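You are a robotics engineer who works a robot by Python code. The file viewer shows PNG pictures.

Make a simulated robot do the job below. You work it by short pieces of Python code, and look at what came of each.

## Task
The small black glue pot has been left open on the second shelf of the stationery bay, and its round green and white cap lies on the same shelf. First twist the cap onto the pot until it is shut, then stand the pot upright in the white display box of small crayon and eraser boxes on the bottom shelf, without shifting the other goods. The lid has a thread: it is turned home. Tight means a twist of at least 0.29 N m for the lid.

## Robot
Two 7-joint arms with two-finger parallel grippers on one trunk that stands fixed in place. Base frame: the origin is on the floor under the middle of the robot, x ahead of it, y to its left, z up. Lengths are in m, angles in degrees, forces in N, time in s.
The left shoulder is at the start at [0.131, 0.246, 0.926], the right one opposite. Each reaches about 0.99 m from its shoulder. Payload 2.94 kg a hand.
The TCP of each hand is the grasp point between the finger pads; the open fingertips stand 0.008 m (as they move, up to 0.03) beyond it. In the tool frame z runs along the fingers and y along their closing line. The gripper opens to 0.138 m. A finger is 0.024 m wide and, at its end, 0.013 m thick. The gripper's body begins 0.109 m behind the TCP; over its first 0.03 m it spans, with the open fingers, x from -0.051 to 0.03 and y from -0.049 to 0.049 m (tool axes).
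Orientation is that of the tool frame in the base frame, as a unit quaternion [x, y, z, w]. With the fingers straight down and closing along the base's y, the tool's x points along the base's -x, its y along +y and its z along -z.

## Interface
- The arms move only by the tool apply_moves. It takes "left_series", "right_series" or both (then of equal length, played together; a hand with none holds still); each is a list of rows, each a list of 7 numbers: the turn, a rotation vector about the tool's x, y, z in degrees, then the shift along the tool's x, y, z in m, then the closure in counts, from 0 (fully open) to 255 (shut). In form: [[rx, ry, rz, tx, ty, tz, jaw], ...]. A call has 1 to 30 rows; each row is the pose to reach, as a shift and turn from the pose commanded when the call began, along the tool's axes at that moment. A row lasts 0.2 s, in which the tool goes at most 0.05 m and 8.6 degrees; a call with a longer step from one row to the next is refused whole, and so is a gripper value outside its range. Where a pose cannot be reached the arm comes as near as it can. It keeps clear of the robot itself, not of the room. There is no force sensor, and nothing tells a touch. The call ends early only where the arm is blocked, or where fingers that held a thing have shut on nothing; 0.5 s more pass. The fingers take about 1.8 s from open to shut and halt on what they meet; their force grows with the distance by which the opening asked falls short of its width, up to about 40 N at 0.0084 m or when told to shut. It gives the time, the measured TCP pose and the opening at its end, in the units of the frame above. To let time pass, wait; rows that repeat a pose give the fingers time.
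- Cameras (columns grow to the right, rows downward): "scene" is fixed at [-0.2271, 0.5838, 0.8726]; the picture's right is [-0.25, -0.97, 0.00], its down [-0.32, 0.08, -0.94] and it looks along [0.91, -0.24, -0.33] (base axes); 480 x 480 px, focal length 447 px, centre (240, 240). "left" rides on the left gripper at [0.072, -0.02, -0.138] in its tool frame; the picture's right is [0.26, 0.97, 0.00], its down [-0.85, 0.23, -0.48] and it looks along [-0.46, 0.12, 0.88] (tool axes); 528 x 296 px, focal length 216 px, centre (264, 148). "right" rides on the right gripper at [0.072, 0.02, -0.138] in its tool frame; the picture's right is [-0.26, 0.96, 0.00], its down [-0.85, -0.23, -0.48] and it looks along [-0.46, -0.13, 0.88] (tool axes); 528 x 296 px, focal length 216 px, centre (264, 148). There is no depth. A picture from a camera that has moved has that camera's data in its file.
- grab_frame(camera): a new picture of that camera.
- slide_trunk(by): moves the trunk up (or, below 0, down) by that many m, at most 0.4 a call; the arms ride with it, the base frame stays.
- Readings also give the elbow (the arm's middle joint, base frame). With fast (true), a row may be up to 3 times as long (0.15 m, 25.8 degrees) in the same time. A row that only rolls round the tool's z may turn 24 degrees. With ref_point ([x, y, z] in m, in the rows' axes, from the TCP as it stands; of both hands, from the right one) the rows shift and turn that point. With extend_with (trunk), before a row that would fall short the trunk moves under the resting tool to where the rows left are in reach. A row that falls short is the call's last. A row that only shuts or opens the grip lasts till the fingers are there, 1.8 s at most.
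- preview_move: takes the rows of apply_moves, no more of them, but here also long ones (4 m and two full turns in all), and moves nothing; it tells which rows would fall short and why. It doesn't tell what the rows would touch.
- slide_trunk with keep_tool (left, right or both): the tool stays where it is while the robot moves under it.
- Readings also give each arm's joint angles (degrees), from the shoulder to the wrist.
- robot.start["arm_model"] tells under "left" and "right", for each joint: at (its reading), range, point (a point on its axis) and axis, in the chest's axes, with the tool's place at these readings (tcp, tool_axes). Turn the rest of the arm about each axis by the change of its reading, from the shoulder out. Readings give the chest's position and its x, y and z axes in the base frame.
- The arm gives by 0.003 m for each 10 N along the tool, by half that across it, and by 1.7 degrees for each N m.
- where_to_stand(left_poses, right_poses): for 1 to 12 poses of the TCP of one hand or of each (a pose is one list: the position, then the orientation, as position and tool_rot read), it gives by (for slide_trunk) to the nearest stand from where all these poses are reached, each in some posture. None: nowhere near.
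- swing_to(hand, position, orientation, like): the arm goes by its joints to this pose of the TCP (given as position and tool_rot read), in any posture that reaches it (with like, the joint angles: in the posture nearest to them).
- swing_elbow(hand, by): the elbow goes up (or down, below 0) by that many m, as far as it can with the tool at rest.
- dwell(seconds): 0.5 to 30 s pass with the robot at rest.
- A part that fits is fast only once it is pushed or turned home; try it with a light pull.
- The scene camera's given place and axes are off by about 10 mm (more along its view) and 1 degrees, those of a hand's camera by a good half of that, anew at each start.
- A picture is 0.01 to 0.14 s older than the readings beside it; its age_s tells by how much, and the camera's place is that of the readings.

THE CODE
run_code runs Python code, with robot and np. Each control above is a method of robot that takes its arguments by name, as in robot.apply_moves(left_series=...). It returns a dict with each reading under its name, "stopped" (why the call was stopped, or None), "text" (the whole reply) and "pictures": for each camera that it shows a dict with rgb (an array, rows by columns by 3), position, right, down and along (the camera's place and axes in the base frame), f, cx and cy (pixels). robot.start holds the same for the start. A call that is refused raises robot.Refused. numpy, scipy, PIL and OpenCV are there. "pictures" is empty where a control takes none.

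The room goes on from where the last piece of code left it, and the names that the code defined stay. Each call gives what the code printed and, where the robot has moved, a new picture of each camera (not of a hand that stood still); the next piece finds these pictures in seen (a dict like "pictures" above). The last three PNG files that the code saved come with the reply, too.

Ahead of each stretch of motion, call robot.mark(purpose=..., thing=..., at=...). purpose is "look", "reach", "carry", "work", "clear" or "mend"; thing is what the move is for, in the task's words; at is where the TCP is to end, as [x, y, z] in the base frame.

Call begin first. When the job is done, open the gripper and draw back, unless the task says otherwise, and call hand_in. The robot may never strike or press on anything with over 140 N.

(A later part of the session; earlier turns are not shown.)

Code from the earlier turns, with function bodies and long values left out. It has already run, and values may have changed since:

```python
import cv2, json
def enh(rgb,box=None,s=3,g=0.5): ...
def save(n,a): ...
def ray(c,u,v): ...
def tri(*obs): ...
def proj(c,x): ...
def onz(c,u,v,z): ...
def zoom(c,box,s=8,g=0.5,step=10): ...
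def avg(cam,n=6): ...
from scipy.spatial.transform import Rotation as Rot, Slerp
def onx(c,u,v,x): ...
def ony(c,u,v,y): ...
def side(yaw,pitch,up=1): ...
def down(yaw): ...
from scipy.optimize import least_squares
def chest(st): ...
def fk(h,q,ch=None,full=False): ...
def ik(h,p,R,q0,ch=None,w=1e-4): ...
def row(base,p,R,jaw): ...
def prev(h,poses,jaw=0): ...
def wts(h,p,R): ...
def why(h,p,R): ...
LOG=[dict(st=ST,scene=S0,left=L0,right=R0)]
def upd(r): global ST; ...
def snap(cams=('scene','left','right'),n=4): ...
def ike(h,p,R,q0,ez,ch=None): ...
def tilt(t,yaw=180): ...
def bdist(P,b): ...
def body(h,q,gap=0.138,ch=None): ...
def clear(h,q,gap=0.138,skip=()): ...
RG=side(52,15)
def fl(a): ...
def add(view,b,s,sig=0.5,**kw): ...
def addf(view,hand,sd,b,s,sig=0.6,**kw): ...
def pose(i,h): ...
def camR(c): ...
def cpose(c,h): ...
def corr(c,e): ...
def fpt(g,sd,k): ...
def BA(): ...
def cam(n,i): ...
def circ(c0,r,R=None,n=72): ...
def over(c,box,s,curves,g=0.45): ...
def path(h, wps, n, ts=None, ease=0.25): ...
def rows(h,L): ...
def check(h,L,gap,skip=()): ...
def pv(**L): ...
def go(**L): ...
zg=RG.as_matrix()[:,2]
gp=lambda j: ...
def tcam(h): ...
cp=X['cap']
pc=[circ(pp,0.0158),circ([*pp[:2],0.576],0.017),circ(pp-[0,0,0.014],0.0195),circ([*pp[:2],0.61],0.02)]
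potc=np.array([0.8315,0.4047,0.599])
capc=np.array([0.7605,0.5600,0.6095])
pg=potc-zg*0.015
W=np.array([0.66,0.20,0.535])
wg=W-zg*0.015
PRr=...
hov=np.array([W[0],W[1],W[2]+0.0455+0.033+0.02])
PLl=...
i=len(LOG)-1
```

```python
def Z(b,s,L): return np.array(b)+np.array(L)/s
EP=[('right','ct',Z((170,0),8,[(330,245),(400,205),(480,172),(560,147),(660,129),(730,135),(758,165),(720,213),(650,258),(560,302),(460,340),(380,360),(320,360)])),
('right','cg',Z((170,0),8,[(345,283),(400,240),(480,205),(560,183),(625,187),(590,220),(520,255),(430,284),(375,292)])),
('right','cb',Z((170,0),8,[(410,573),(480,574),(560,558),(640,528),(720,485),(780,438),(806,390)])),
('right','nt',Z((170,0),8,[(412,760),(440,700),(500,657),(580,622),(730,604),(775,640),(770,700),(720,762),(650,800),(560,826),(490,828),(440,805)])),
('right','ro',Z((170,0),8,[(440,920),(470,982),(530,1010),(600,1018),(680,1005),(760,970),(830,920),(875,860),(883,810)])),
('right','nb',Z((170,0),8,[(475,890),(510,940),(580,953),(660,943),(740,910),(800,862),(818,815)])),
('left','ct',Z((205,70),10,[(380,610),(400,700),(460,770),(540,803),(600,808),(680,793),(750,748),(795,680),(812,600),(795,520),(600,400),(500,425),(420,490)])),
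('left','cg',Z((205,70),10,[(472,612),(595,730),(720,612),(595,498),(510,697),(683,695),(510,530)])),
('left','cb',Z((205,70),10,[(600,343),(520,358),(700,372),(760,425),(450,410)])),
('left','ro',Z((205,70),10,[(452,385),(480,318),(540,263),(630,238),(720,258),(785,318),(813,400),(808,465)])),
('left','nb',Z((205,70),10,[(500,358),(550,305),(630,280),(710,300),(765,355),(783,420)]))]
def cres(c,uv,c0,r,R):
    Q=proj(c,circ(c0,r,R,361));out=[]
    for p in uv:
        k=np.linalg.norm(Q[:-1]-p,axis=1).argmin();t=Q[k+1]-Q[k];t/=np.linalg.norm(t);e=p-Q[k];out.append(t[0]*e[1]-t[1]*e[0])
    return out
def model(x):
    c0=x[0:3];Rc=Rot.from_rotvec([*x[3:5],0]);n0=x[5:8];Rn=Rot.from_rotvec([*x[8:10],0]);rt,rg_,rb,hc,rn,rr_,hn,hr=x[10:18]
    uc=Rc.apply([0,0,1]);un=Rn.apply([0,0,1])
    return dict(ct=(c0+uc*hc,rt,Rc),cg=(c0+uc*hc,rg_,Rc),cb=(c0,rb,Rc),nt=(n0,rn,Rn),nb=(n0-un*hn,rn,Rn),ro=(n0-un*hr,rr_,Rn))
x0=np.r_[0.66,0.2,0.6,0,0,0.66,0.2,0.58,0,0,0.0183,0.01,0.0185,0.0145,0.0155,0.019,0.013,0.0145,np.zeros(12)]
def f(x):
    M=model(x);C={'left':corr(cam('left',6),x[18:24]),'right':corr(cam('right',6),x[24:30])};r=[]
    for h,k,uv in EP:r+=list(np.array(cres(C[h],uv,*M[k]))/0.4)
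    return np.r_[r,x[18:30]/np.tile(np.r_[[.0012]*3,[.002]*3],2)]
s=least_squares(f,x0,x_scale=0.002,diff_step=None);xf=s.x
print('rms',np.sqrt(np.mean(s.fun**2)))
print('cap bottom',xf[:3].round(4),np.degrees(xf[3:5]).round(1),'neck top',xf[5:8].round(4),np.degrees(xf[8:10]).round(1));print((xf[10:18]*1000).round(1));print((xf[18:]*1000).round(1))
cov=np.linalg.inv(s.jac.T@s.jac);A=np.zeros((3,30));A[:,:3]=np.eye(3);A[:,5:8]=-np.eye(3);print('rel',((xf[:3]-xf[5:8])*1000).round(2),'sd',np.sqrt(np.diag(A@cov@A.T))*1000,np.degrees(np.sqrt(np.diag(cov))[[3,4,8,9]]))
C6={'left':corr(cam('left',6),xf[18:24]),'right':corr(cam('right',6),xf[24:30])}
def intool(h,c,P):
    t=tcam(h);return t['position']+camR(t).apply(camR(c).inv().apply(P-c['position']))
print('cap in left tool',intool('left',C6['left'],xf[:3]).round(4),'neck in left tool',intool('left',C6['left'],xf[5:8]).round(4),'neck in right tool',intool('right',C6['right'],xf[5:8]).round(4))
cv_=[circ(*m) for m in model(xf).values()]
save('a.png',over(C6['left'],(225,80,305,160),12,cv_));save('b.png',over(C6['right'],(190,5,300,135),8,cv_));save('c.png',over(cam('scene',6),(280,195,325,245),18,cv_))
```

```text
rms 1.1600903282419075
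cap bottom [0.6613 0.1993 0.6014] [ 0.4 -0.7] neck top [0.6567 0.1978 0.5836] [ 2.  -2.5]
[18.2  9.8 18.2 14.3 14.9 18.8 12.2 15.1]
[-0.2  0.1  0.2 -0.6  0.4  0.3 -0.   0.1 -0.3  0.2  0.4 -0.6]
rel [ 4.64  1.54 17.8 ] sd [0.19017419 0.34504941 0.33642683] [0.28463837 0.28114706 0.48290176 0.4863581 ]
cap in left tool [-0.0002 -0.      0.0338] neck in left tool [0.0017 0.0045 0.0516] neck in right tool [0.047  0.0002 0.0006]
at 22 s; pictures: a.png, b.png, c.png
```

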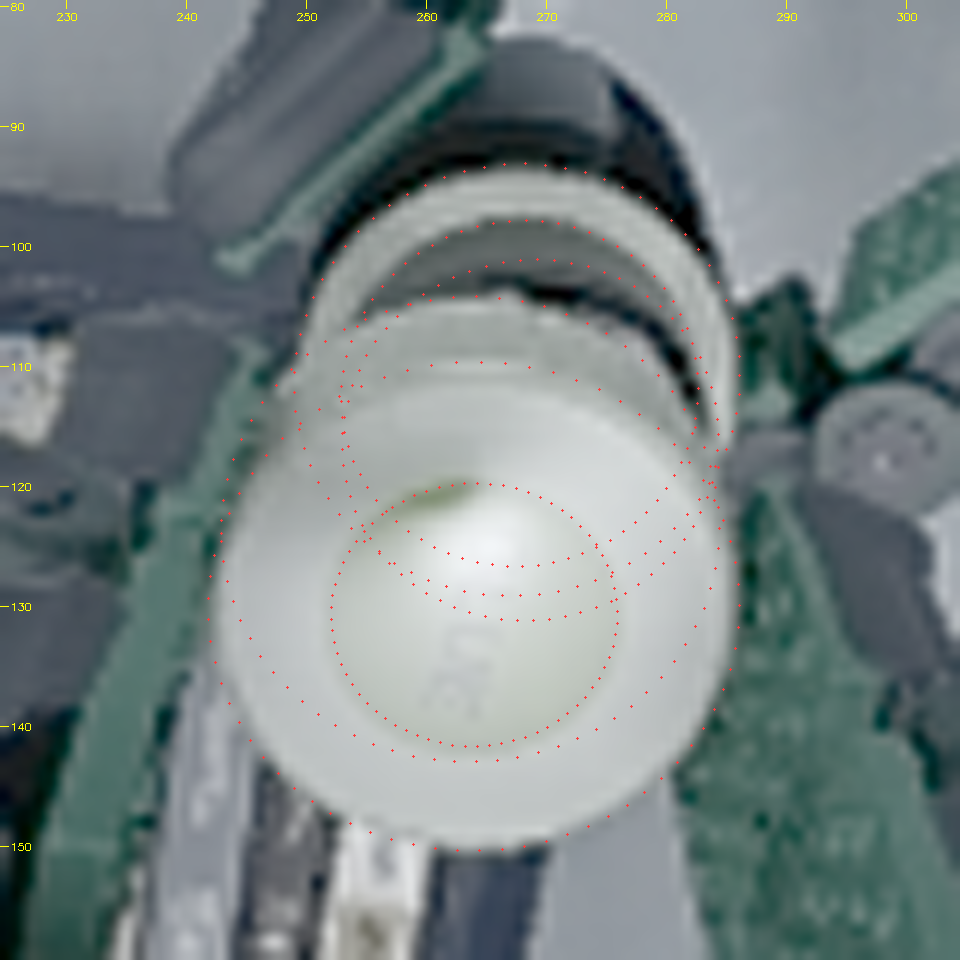

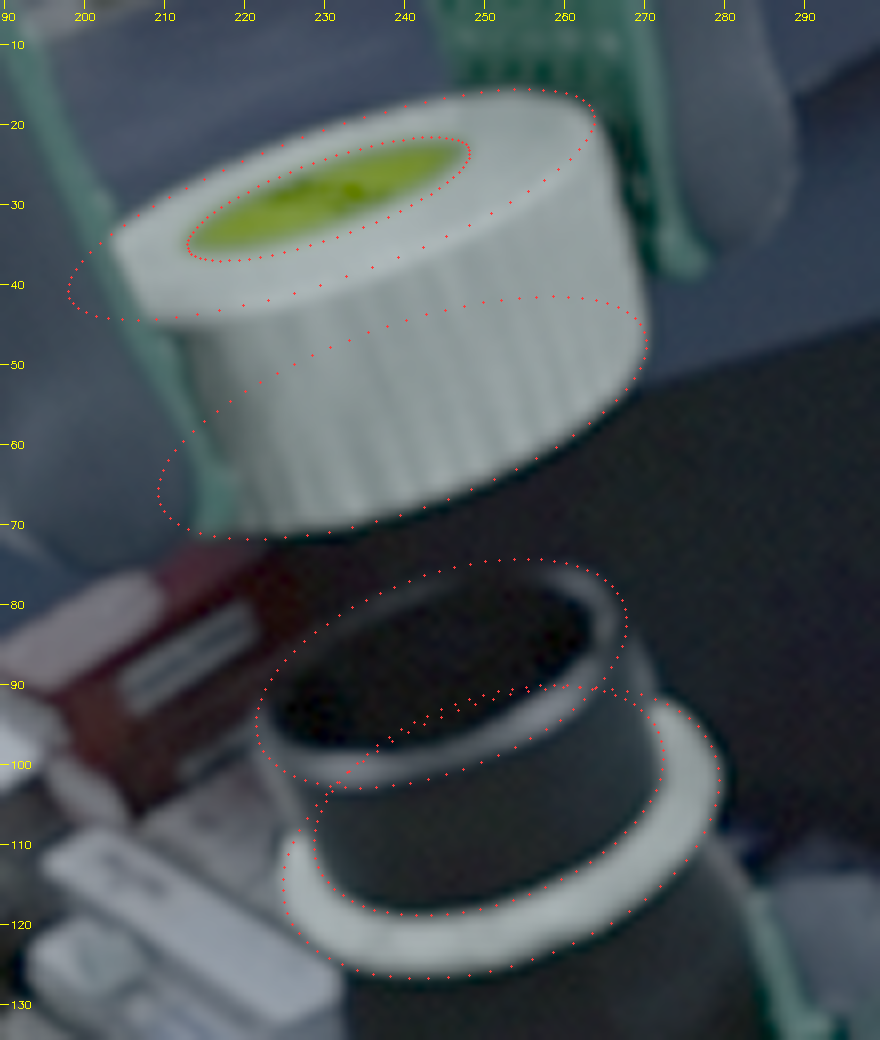

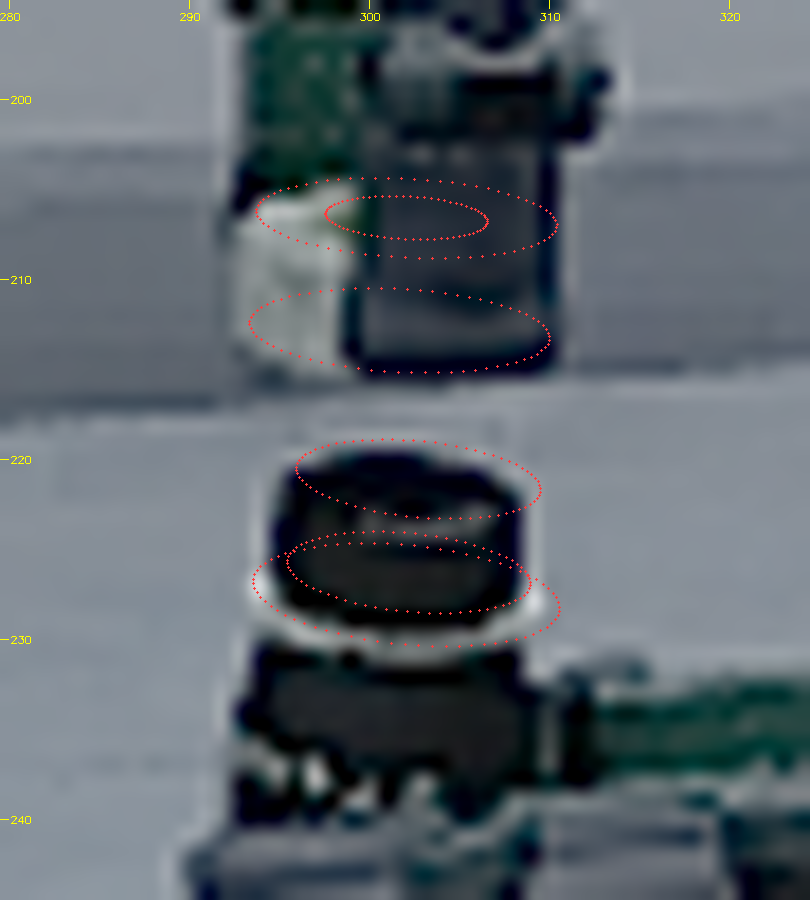

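```python
def f2(x): return np.r_[f(x),x[[3,4,8,9]]/0.002]
s=least_squares(f2,x0,x_scale=0.002);xf=s.x
print('rms',np.sqrt(np.mean(s.fun**2)))
print('cap bottom',xf[:3].round(4),np.degrees(xf[3:5]).round(1),'neck top',xf[5:8].round(4),np.degrees(xf[8:10]).round(1));print((xf[10:18]*1000).round(1));print((xf[18:]*1000).round(1))
print('rel',((xf[:3]-xf[5:8])*1000).round(2))
C6={'left':corr(cam('left',6),xf[18:24]),'right':corr(cam('right',6),xf[24:30])}
print('cap in left tool',intool('left',C6['left'],xf[:3]).round(4),'neck in left tool',intool('left',C6['left'],xf[5:8]).round(4),'neck in right tool',intool('right',C6['right'],xf[5:8]).round(4))
cv_=[circ(*m) for m in model(xf).values()]+[circ(xf[5:8]-[0,0,0.0336],0.0195),circ(xf[5:8]-[0,0,0.0676],0.017)]
save('a.png',over(C6['left'],(225,70,305,160),11,cv_));save('b.png',over(C6['right'],(190,5,310,185),6,cv_));save('c.png',over(cam('scene',6),(280,195,325,255),16,cv_))
```

```text
rms 1.288363524482838
cap bottom [0.661  0.1993 0.6008] [ 0.1 -0.1] neck top [0.6569 0.1983 0.5826] [ 0.1 -0.1]
[18.3  9.8 18.3 14.2 15.2 18.9 12.  15.2]
[-0.  -0.1 -0.1 -0.7  0.7  0.5 -0.1 -0.   0.1 -3.8  0.7  0.5]
rel [ 4.03  0.9  18.2 ]
cap in left tool [-0.0005  0.0002  0.0346] neck in left tool [0.0007 0.0042 0.0527] neck in right tool [0.0468 0.0003 0.0011]
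at 22 s; pictures: a.png, b.png, c.png
```

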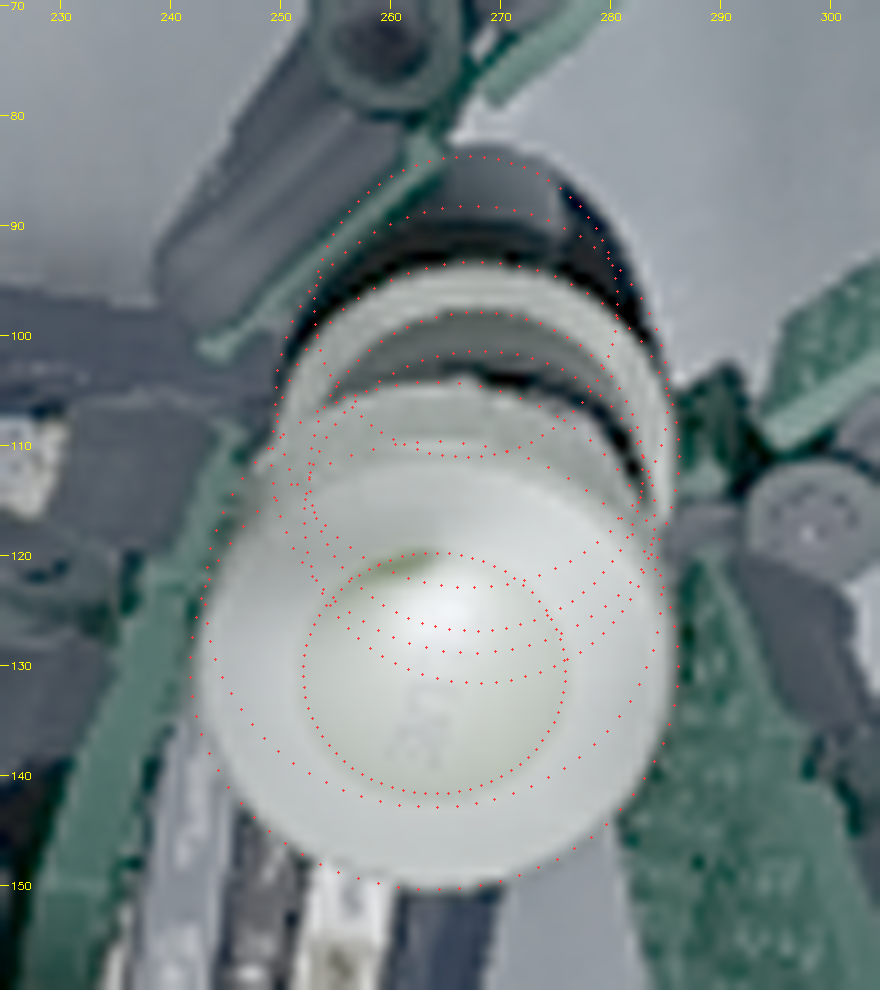

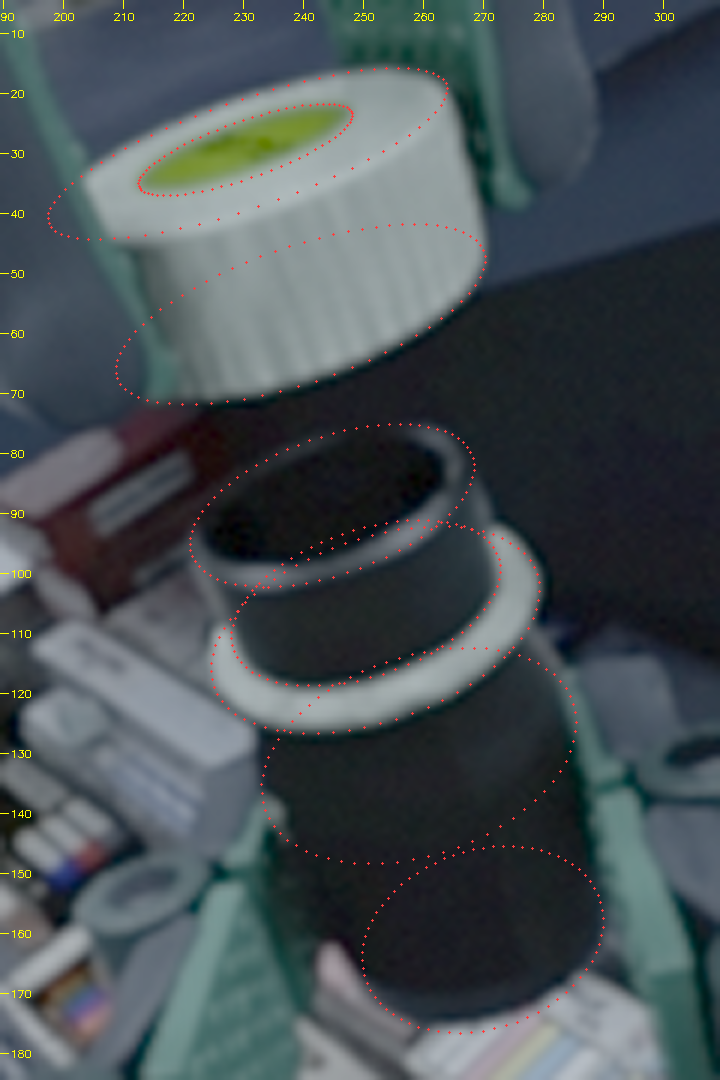

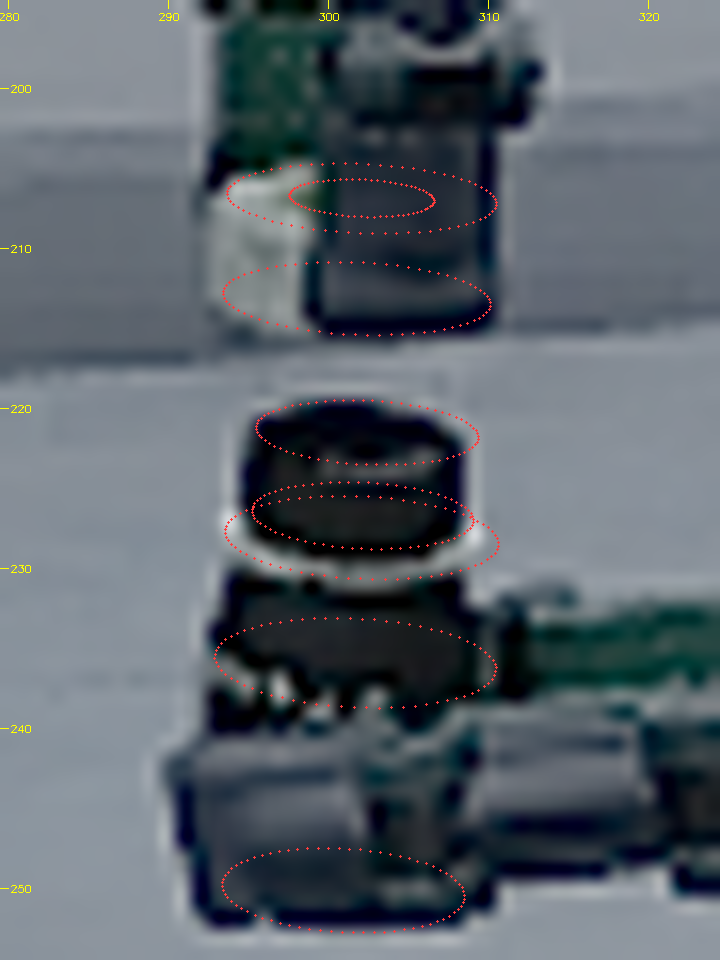

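```python
p1=hov+[-0.004,-0.0009,-0.016];R265=tilt(0,265)
robot.mark(purpose='carry',thing='cap onto the neck of the glue pot',at=fl(p1))
r=go(left=path('left',[(p1,R265,215)],4))
d=snap(n=8);i=len(LOG)-1
def world(h,c,loc):
    t=tcam(h);return c['position']+camR(c).apply(camR(t).inv().apply(loc-t['position']))
capL=intool('left',C6['left'],xf[:3]);neckR=intool('right',C6['right'],xf[5:8])
cR=corr(cam('right',i),xf[24:30]);nk=world('right',cR,neckR)
save('a.png',zoom(cam('left',i),(205,70,335,180),10,g=0.45))
save('b.png',over(cR,(190,25,310,145),10,[circ(nk+[0,0,0.0022],0.0183),circ(nk+[0,0,0.0164],0.0183),circ(nk+[0,0,0.0164],0.0098),circ(nk-[0,0,0.0152],0.0189)]))
save('c.png',zoom(cam('scene',i),(280,195,325,255),16,g=0.5))
```

```text
stopped None t 23.4
left [0.6578, 0.1994, 0.6191] [-0.676, 0.737, -0.003, 0.0] gap 0.0366 [92.8, 71.3, -50.5, 126.5, 93.6, -98.7, 161.6] elbow [0.4831, 0.5081, 0.8188]
right [0.6495, 0.1888, 0.5384] [0.714, 0.349, 0.546, -0.266] gap 0.0382 [89.6, 38.4, -97.4, 112.5, -31.3, -49.0, -76.2] elbow [0.5471, -0.346, 0.6784]
chest [0.17, 0.0005, 0.83] [0.8814, -0.0001, -0.4723] [-0.002, 0.732]
left err mm [1.8 0.3 1.6] deg [-0.25 -0.23  0.06]
right err mm [-1.6  0.2 -0.5] deg [-0.22  0.08  0.04]
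LOG 7
at 23 s; pictures: scene, left, a.png, b.png, c.png
```

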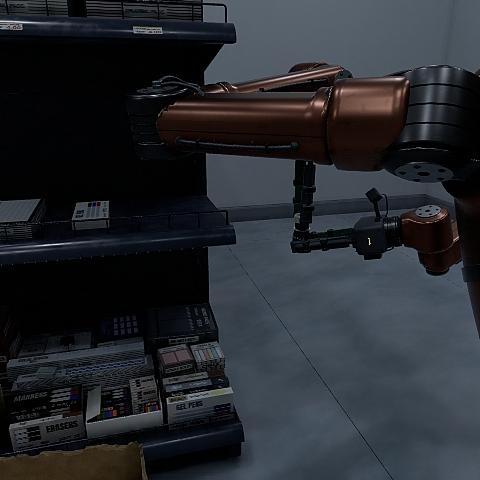

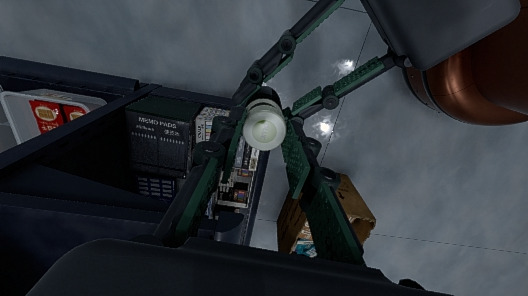

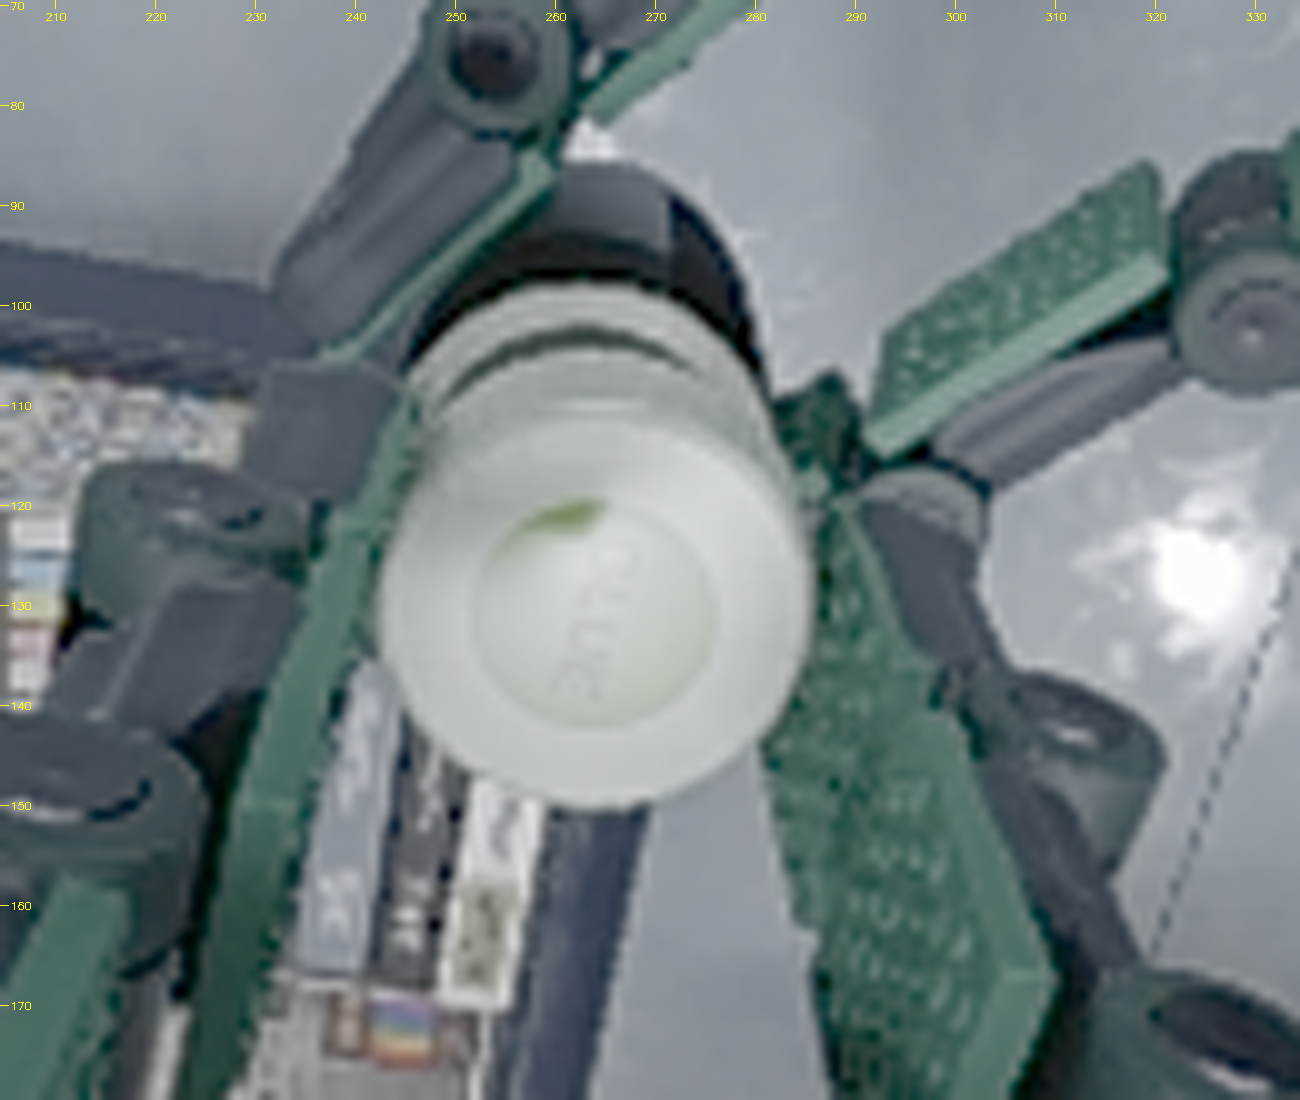

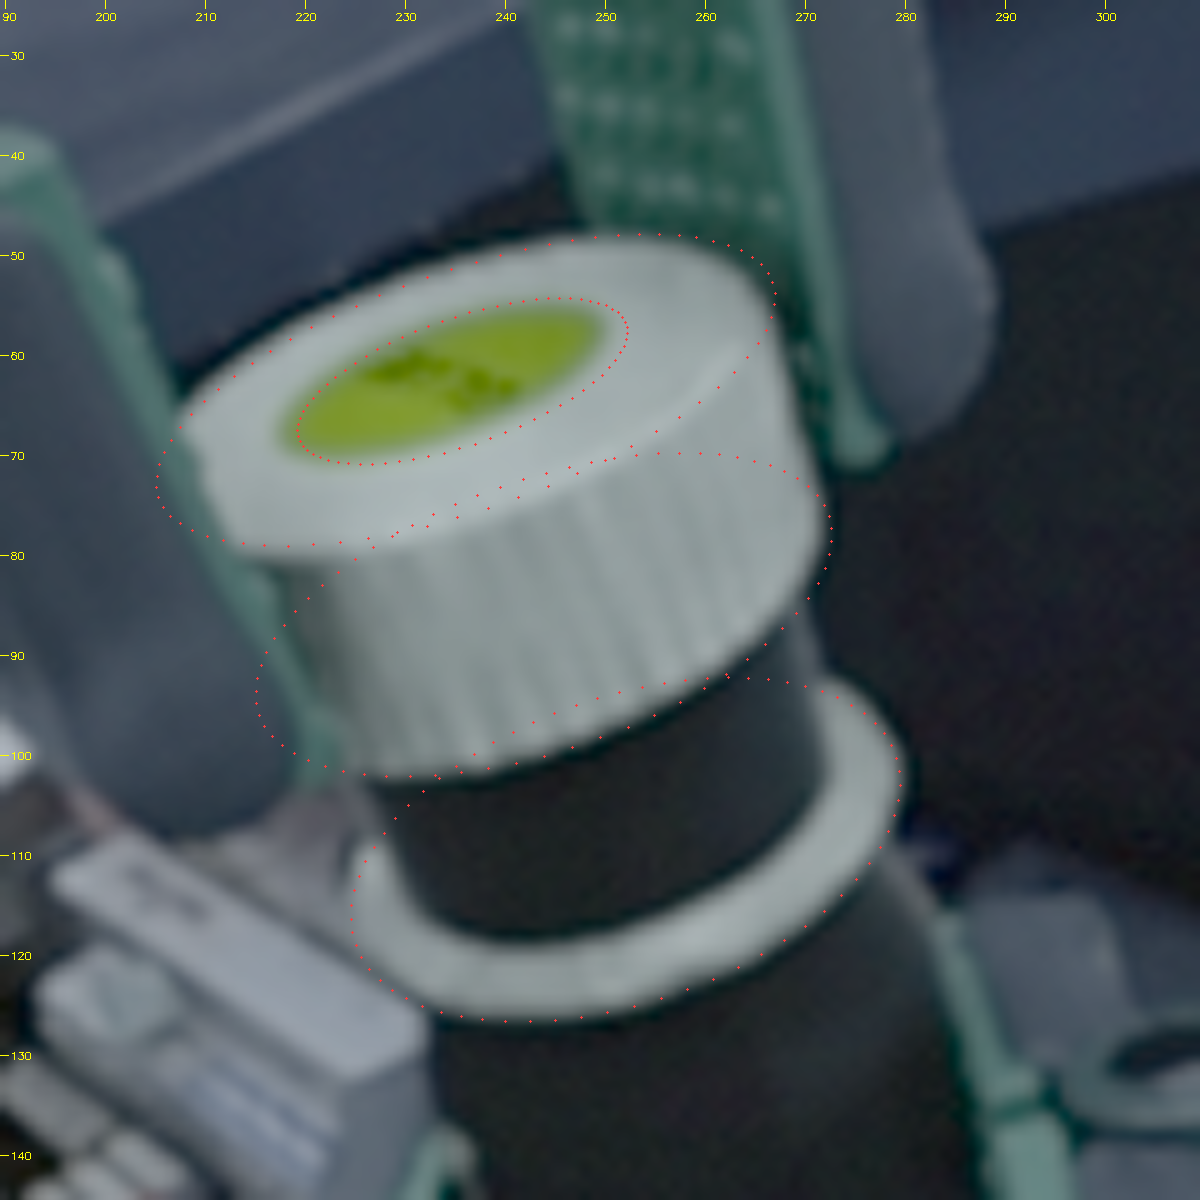

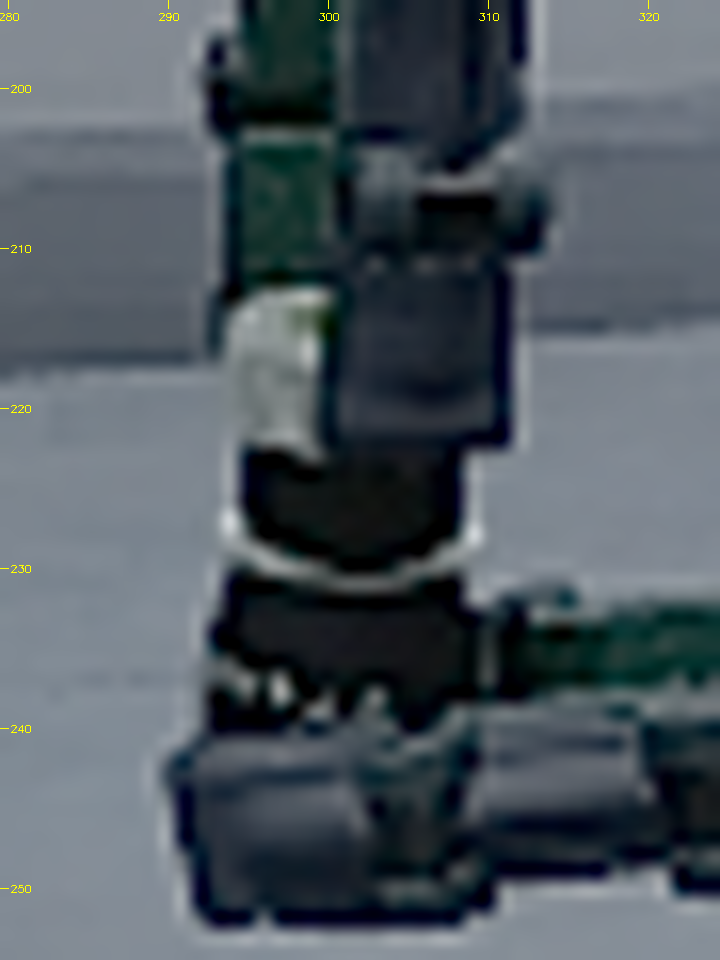

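```python
p2=p1+[0.0008,-0.0002,-0.0125]
robot.mark(purpose='carry',thing='cap onto the neck of the glue pot',at=fl(p2))
r=go(left=path('left',[(p1+[0.0008,-0.0002,-0.002],R265,215),(p2,R265,215)],6))
def green(c,box=(195,15,285,125)):
    a=c['rgb'][box[1]:box[3],box[0]:box[2]].astype(float);m=((a[...,1]>1.7*a[...,2]+3)&(a[...,0]>1.2*a[...,2])&(a[...,1]>1.1*a[...,0])).astype(np.uint8)
    n,lab,stt,cen=cv2.connectedComponentsWithStats(m)
    if n<2: return None
    k=1+stt[1:,4].argmax();P=np.argwhere(lab==k)[:,::-1];hull=cv2.convexHull(P.astype(np.int32));M=cv2.moments(hull)
    return box[0]+M['m10']/M['m00']+.5,box[1]+M['m01']/M['m00']+.5,M['m00']
def capstate(i):
    c=dict(cR);c['rgb']=LOG[i]['right']['rgb'];gq=green(c)
    if gq is None: return None
    p,dv=ray(c,gq[0],gq[1]);fw=np.array([np.cos(np.radians(52)),np.sin(np.radians(52)),0]);P=p+dv*((nk-p)@fw)/(dv@fw)
    return 'overlap mm %.2f lateral %.2f area %d'%((nk[2]+0.0142-P[2])*1000,1000*(P-nk)@np.array([fw[1],-fw[0],0]),gq[2])
def look(ov):
    d=snap(n=8);i=len(LOG)-1;print(capstate(i))
    c=dict(cR);c['rgb']=d['right']['rgb']
    save('a.png',np.hstack([zoom(d['left'],(220,70,310,170),8,g=0.5),zoom(d['scene'],(285,203,325,253),16,g=0.5)]))
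    save('b.png',over(c,(190,45,310,185),8,[circ(nk+[0,0,-ov],0.0183),circ(nk+[0,0,0.0142-ov],0.0183),circ(nk-[0,0,0.0152],0.0189),circ(nk-[0,0,0.0676],0.0162)]))
print(capstate(6),capstate(7));look(0.0103)
```

```text
stopped None t 24.7
left [0.657, 0.1983, 0.611] [-0.676, 0.737, -0.002, 0.003] gap 0.0366 [92.3, 70.9, -51.1, 126.6, 92.3, -98.4, 161.7] elbow [0.485, 0.5068, 0.8188]
right [0.6503, 0.1875, 0.5343] [0.718, 0.35, 0.541, -0.264] gap 0.0382 [89.8, 38.4, -97.7, 112.5, -30.4, -48.9, -76.4] elbow [0.5474, -0.346, 0.6813]
chest [0.17, 0.0005, 0.83] [0.8814, -0.0001, -0.4724] [-0.002, 0.732]
left err mm [ 0.2 -0.6  6. ] deg [ 0.06 -0.41  0.06]
right err mm [-0.8 -1.1 -4.6] deg [-0.77  0.63 -0.01]
overlap mm -19.07 lateral 2.93 area 178 overlap mm -2.25 lateral -1.21 area 258
LOG 8
overlap mm 1.26 lateral -0.55 area 291
at 25 s; pictures: scene, right, left, a.png, b.png
```

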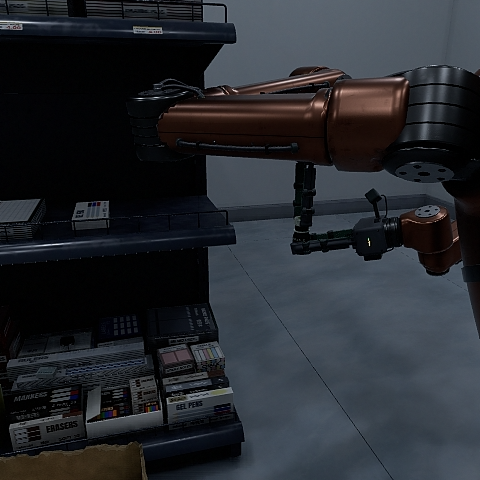

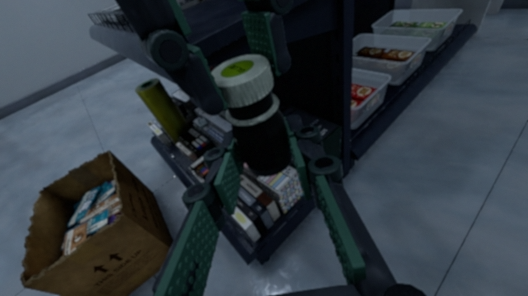

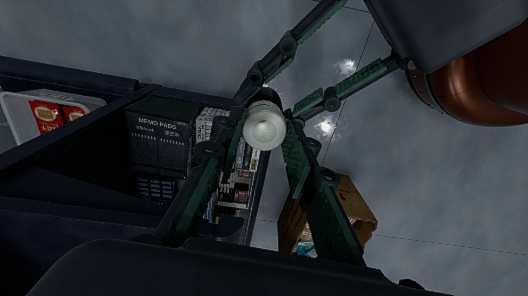

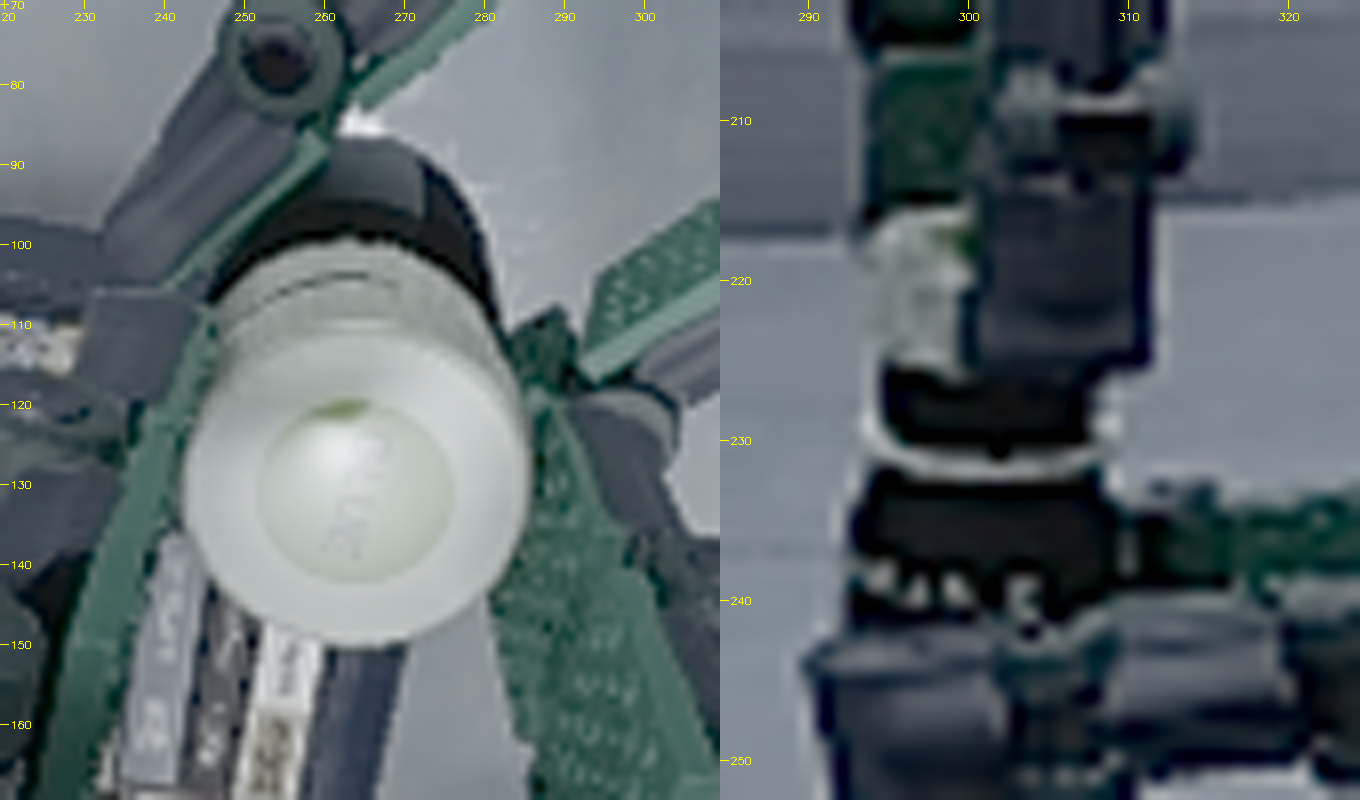

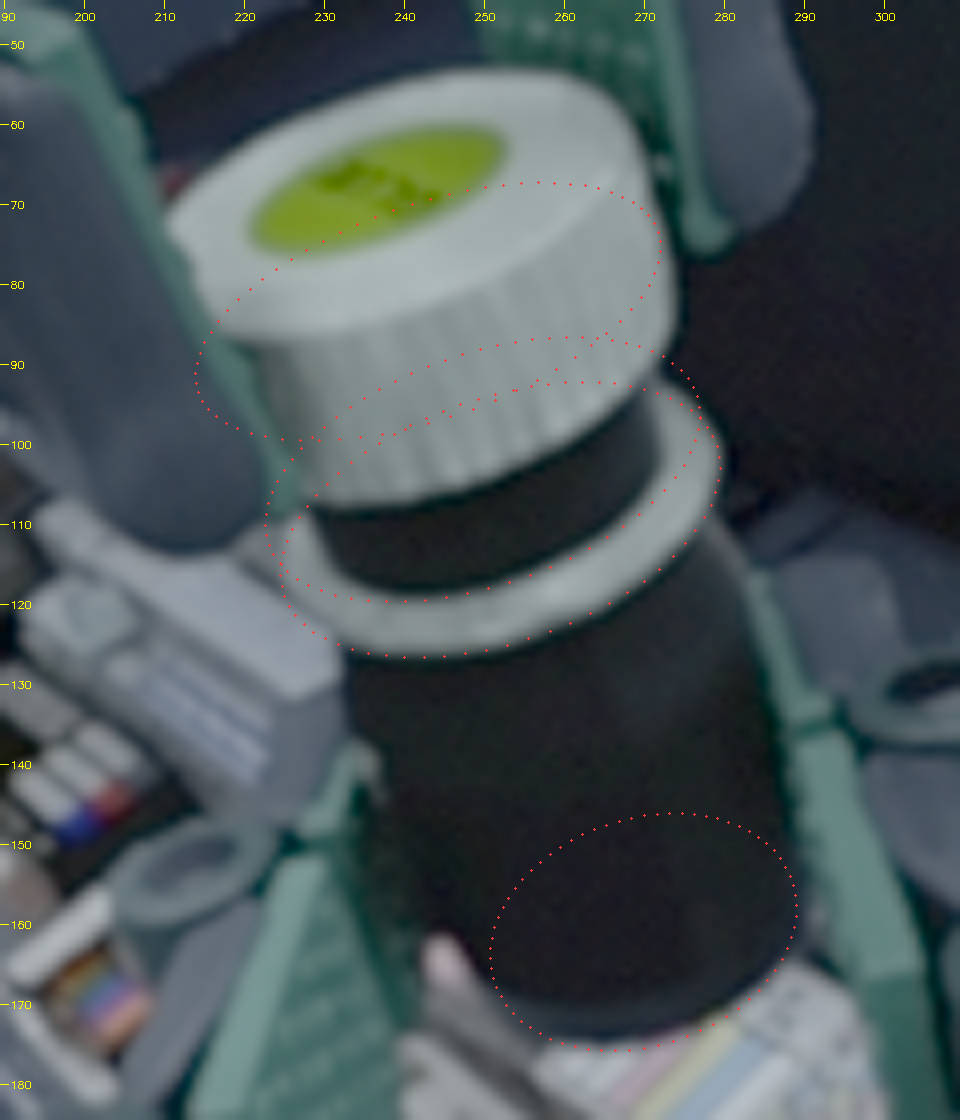

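```python
EP6=EP
def fitpair(i,EPx,tiltsd=0.02):
    def ff(x):
        M=model(x);C={'left':corr(cam('left',i),x[18:24]),'right':corr(cam('right',i),x[24:30])};r=[]
        for h,k,uv in EPx:r+=list(np.array(cres(C[h],uv,*M[k]))/0.4)
        return np.r_[r,x[18:30]/np.tile(np.r_[[.0012]*3,[.002]*3],2),x[[3,4,8,9]]/tiltsd,(x[10:18]-xf[10:18])/0.00005]
    xs=xf.copy();xs[18:]=0;xs[:3]=world('left',cam('left',i),capL);xs[5:8]=world('right',cam('right',i),neckR)
    s=least_squares(ff,xs,x_scale=0.002);x=s.x
    print('rms %.2f'%np.sqrt(np.mean(s.fun**2)),'rel',((x[:3]-x[5:8])*1000).round(2),'tilts',np.degrees(x[[3,4,8,9]]).round(1))
    return x
EP8=[('right','ct',Z((190,45),8,[(170,215),(230,162),(310,118),(400,87),(490,70),(570,75),(620,110),(600,195),(520,262),(420,312),(320,338),(250,340)])),
('right','cg',Z((190,45),8,[(247,230),(300,178),(380,143),(450,126),(507,145),(470,195),(390,235),(300,253)])),
('right','cb',Z((190,45),8,[(320,505),(400,506),(480,482),(560,445),(630,397),(670,345),(678,300)])),EP6[4],EP6[5],EP6[6],EP6[7],EP6[8],
('left','ro',Z((220,70),8,[(215,315),(260,270),(310,246),(360,238),(420,252),(470,290),(500,350)])),
('left','nb',Z((220,70),8,[(260,303),(300,283),(350,273),(390,279)]))]
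x8=fitpair(8,EP8);x8=fitpair(8,EP8,0.005)
EP7=[('right','cg',Z((190,25),10,[(277,432),(330,380),(420,335),(520,307),(603,325),(560,380),(470,425),(350,458)])),
('right','ct',Z((190,25),10,[(185,410),(280,330),(400,272),(520,240),(640,235),(730,262),(720,385),(600,465),(450,530),(300,560)])),
('right','cb',Z((190,25),10,[(360,778),(450,780),(550,752),(650,712),(750,650),(815,565)])),EP6[4],EP6[5],EP6[6],EP6[7],EP6[8],
('left','ro',Z((205,70),10,[(410,380),(460,322),(520,290),(590,280),(670,298),(730,345),(770,410)])),
('left','nb',Z((205,70),10,[(455,385),(510,343),(580,325),(650,338),(695,370)]))]
x7=fitpair(7,EP7,0.005)
```

```text
rms 1.24 rel [-0.39  0.11 -1.4 ] tilts [ 0.5 -0.9  1.2 -0.7]
rms 1.27 rel [-0.64 -0.18 -1.21] tilts [ 0.2 -0.4  0.1 -0. ]
rms 1.19 rel [-1.14  0.45  2.44] tilts [ 0.4 -0.3  0.1 -0.1]
at 25 s; pictures: none, as the robot has not moved
```

```python
p3=p2+[0.0003,0,0.003]
robot.mark(purpose='work',thing='twist the cap onto the glue pot',at=fl(p3))
PL=path('left',[(p3,tilt(0,250),215),(p3,tilt(0,175),215)],9)
if pv(left=PL):
    r=go(left=PL);look(0.0073)
```

```text
every row is in reach
stopped None t 27.2
left [0.656, 0.1977, 0.6069] [0.044, 0.999, 0.0, 0.003] gap 0.0366 [90.8, 70.4, -50.0, 126.5, 91.6, -98.9, 71.4] elbow [0.484, 0.5071, 0.8108]
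right [0.6487, 0.1887, 0.5391] [0.715, 0.348, 0.546, -0.264] gap 0.0382 [89.7, 38.4, -97.5, 112.6, -30.9, -49.0, -76.3] elbow [0.5452, -0.3452, 0.6838]
chest [0.1697, 0.0005, 0.8305] [0.8818, -0.0001, -0.4715] [-0.002, 0.732]
left err mm [-1.1 -1.2 -1.1] deg [-0.01 -0.34 -0.04]
right err mm [-2.4  0.1  0.2] deg [-0.35  0.09 -0.2 ]
LOG 9
overlap mm 9.21 lateral -6.23 area 65
at 27 s; pictures: scene, right, left, a.png, b.png
```

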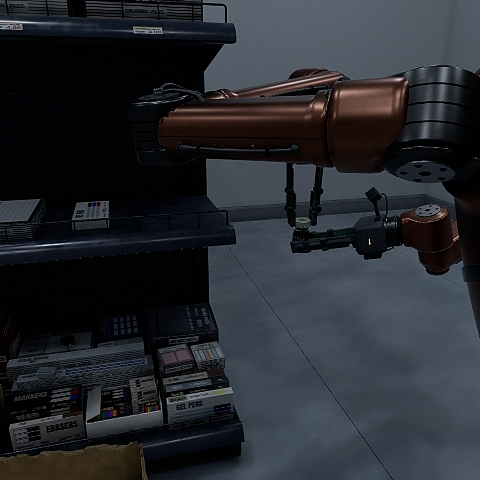

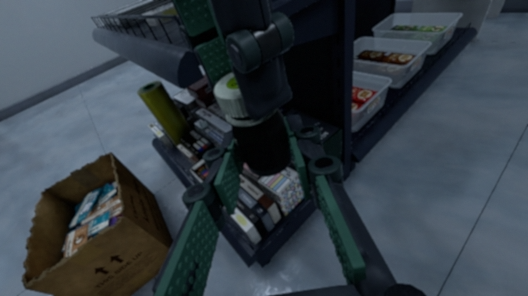

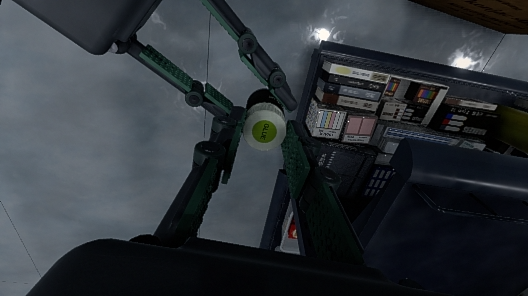

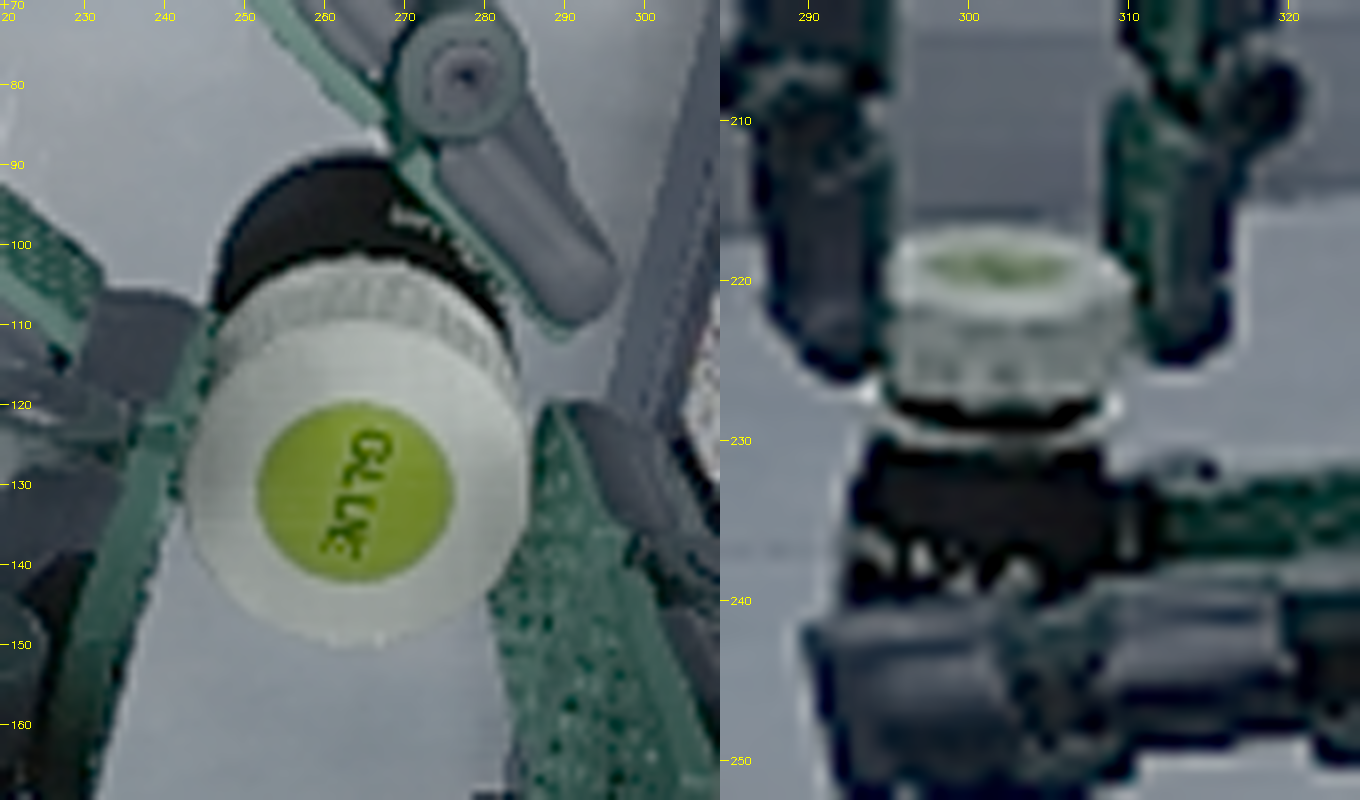

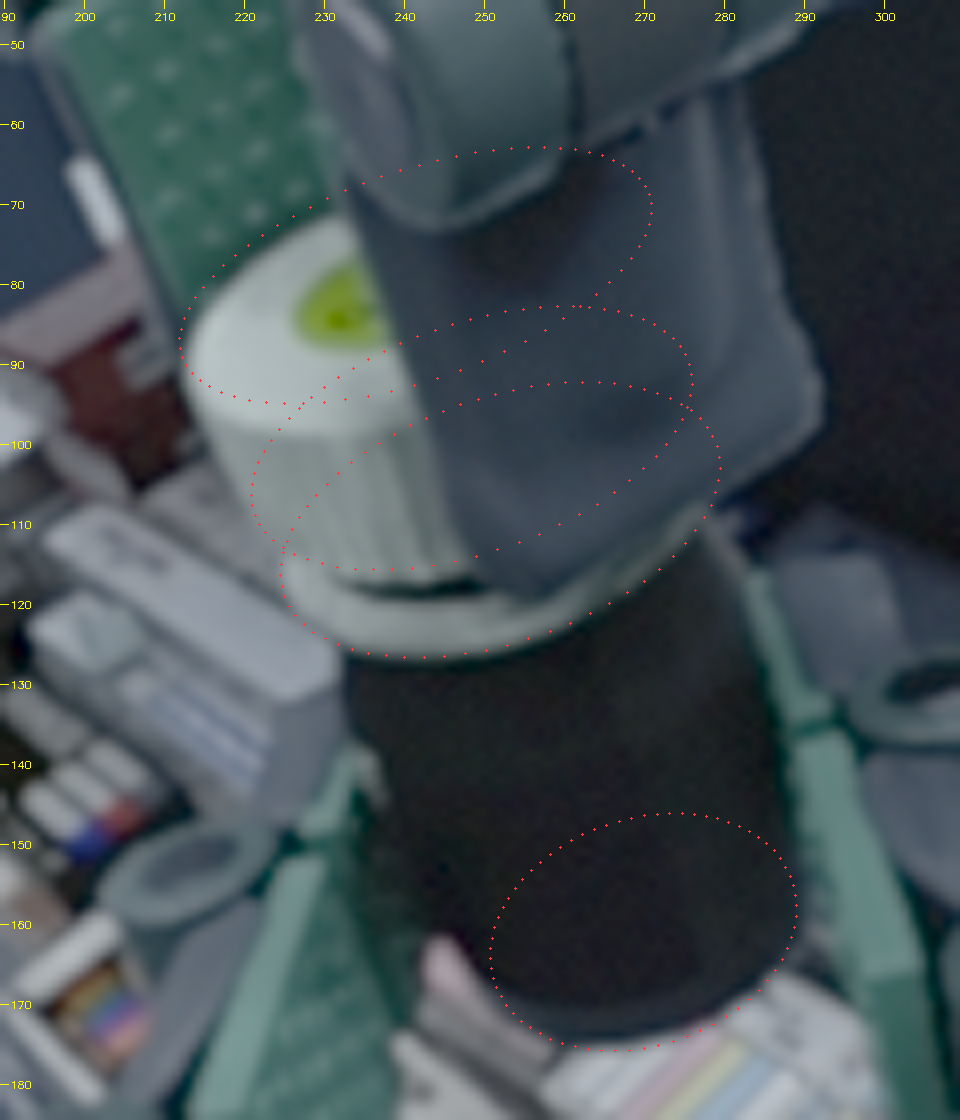

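```python
p4=p3+[0,0,-0.006]
robot.mark(purpose='work',thing='twist the cap onto the glue pot',at=fl(p4))
PL=path('left',[(p3+[0,0,-0.005],tilt(0,158),215),(p4,tilt(0,55),215)],10)
if pv(left=PL):
    r=go(left=PL);look(0.010)
```

```text
every row is in reach
Traceback (most recent call last):
  File "code36", line 6, in <module>
    r=go(left=PL);look(0.010)
  File "code24", line 31, in go
    r=robot.apply_moves(**{h+'_series':rows(h,l) for h,l in L.items()})
Refused: row 2 steps farther than a row can; nothing moved
at 27 s; pictures: scene
```

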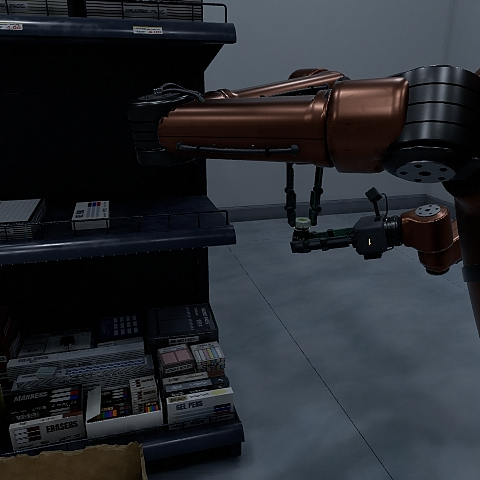

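```python
PL=path('left',[(p3+[0,0,-0.005],tilt(0,158),215),(p4,tilt(0,55),215)],16,ease=0.1)
if pv(left=PL):
    r=go(left=PL);look(0.010)
```

```text
every row is in reach
stopped None t 30.9
left [0.6585, 0.1981, 0.6045] [0.886, 0.463, 0.002, 0.0] gap 0.0366 [90.6, 70.2, -50.0, 126.4, 91.3, -98.8, -48.4] elbow [0.4832, 0.5071, 0.8102]
right [0.6514, 0.1871, 0.5367] [0.715, 0.349, 0.545, -0.265] gap 0.0382 [89.7, 38.3, -97.5, 112.5, -30.8, -49.1, -76.3] elbow [0.5452, -0.3452, 0.6838]
chest [0.1699, 0.0005, 0.8301] [0.8815, -0.0001, -0.4722] [-0.002, 0.732]
left err mm [ 1.4 -0.8  2.5] deg [ 0.11 -0.2   0.18]
right err mm [ 0.3 -1.5 -2.2] deg [-0.37  0.19 -0.03]
LOG 10
overlap mm 10.29 lateral -0.31 area 290
at 31 s; pictures: scene, left, a.png, b.png
```

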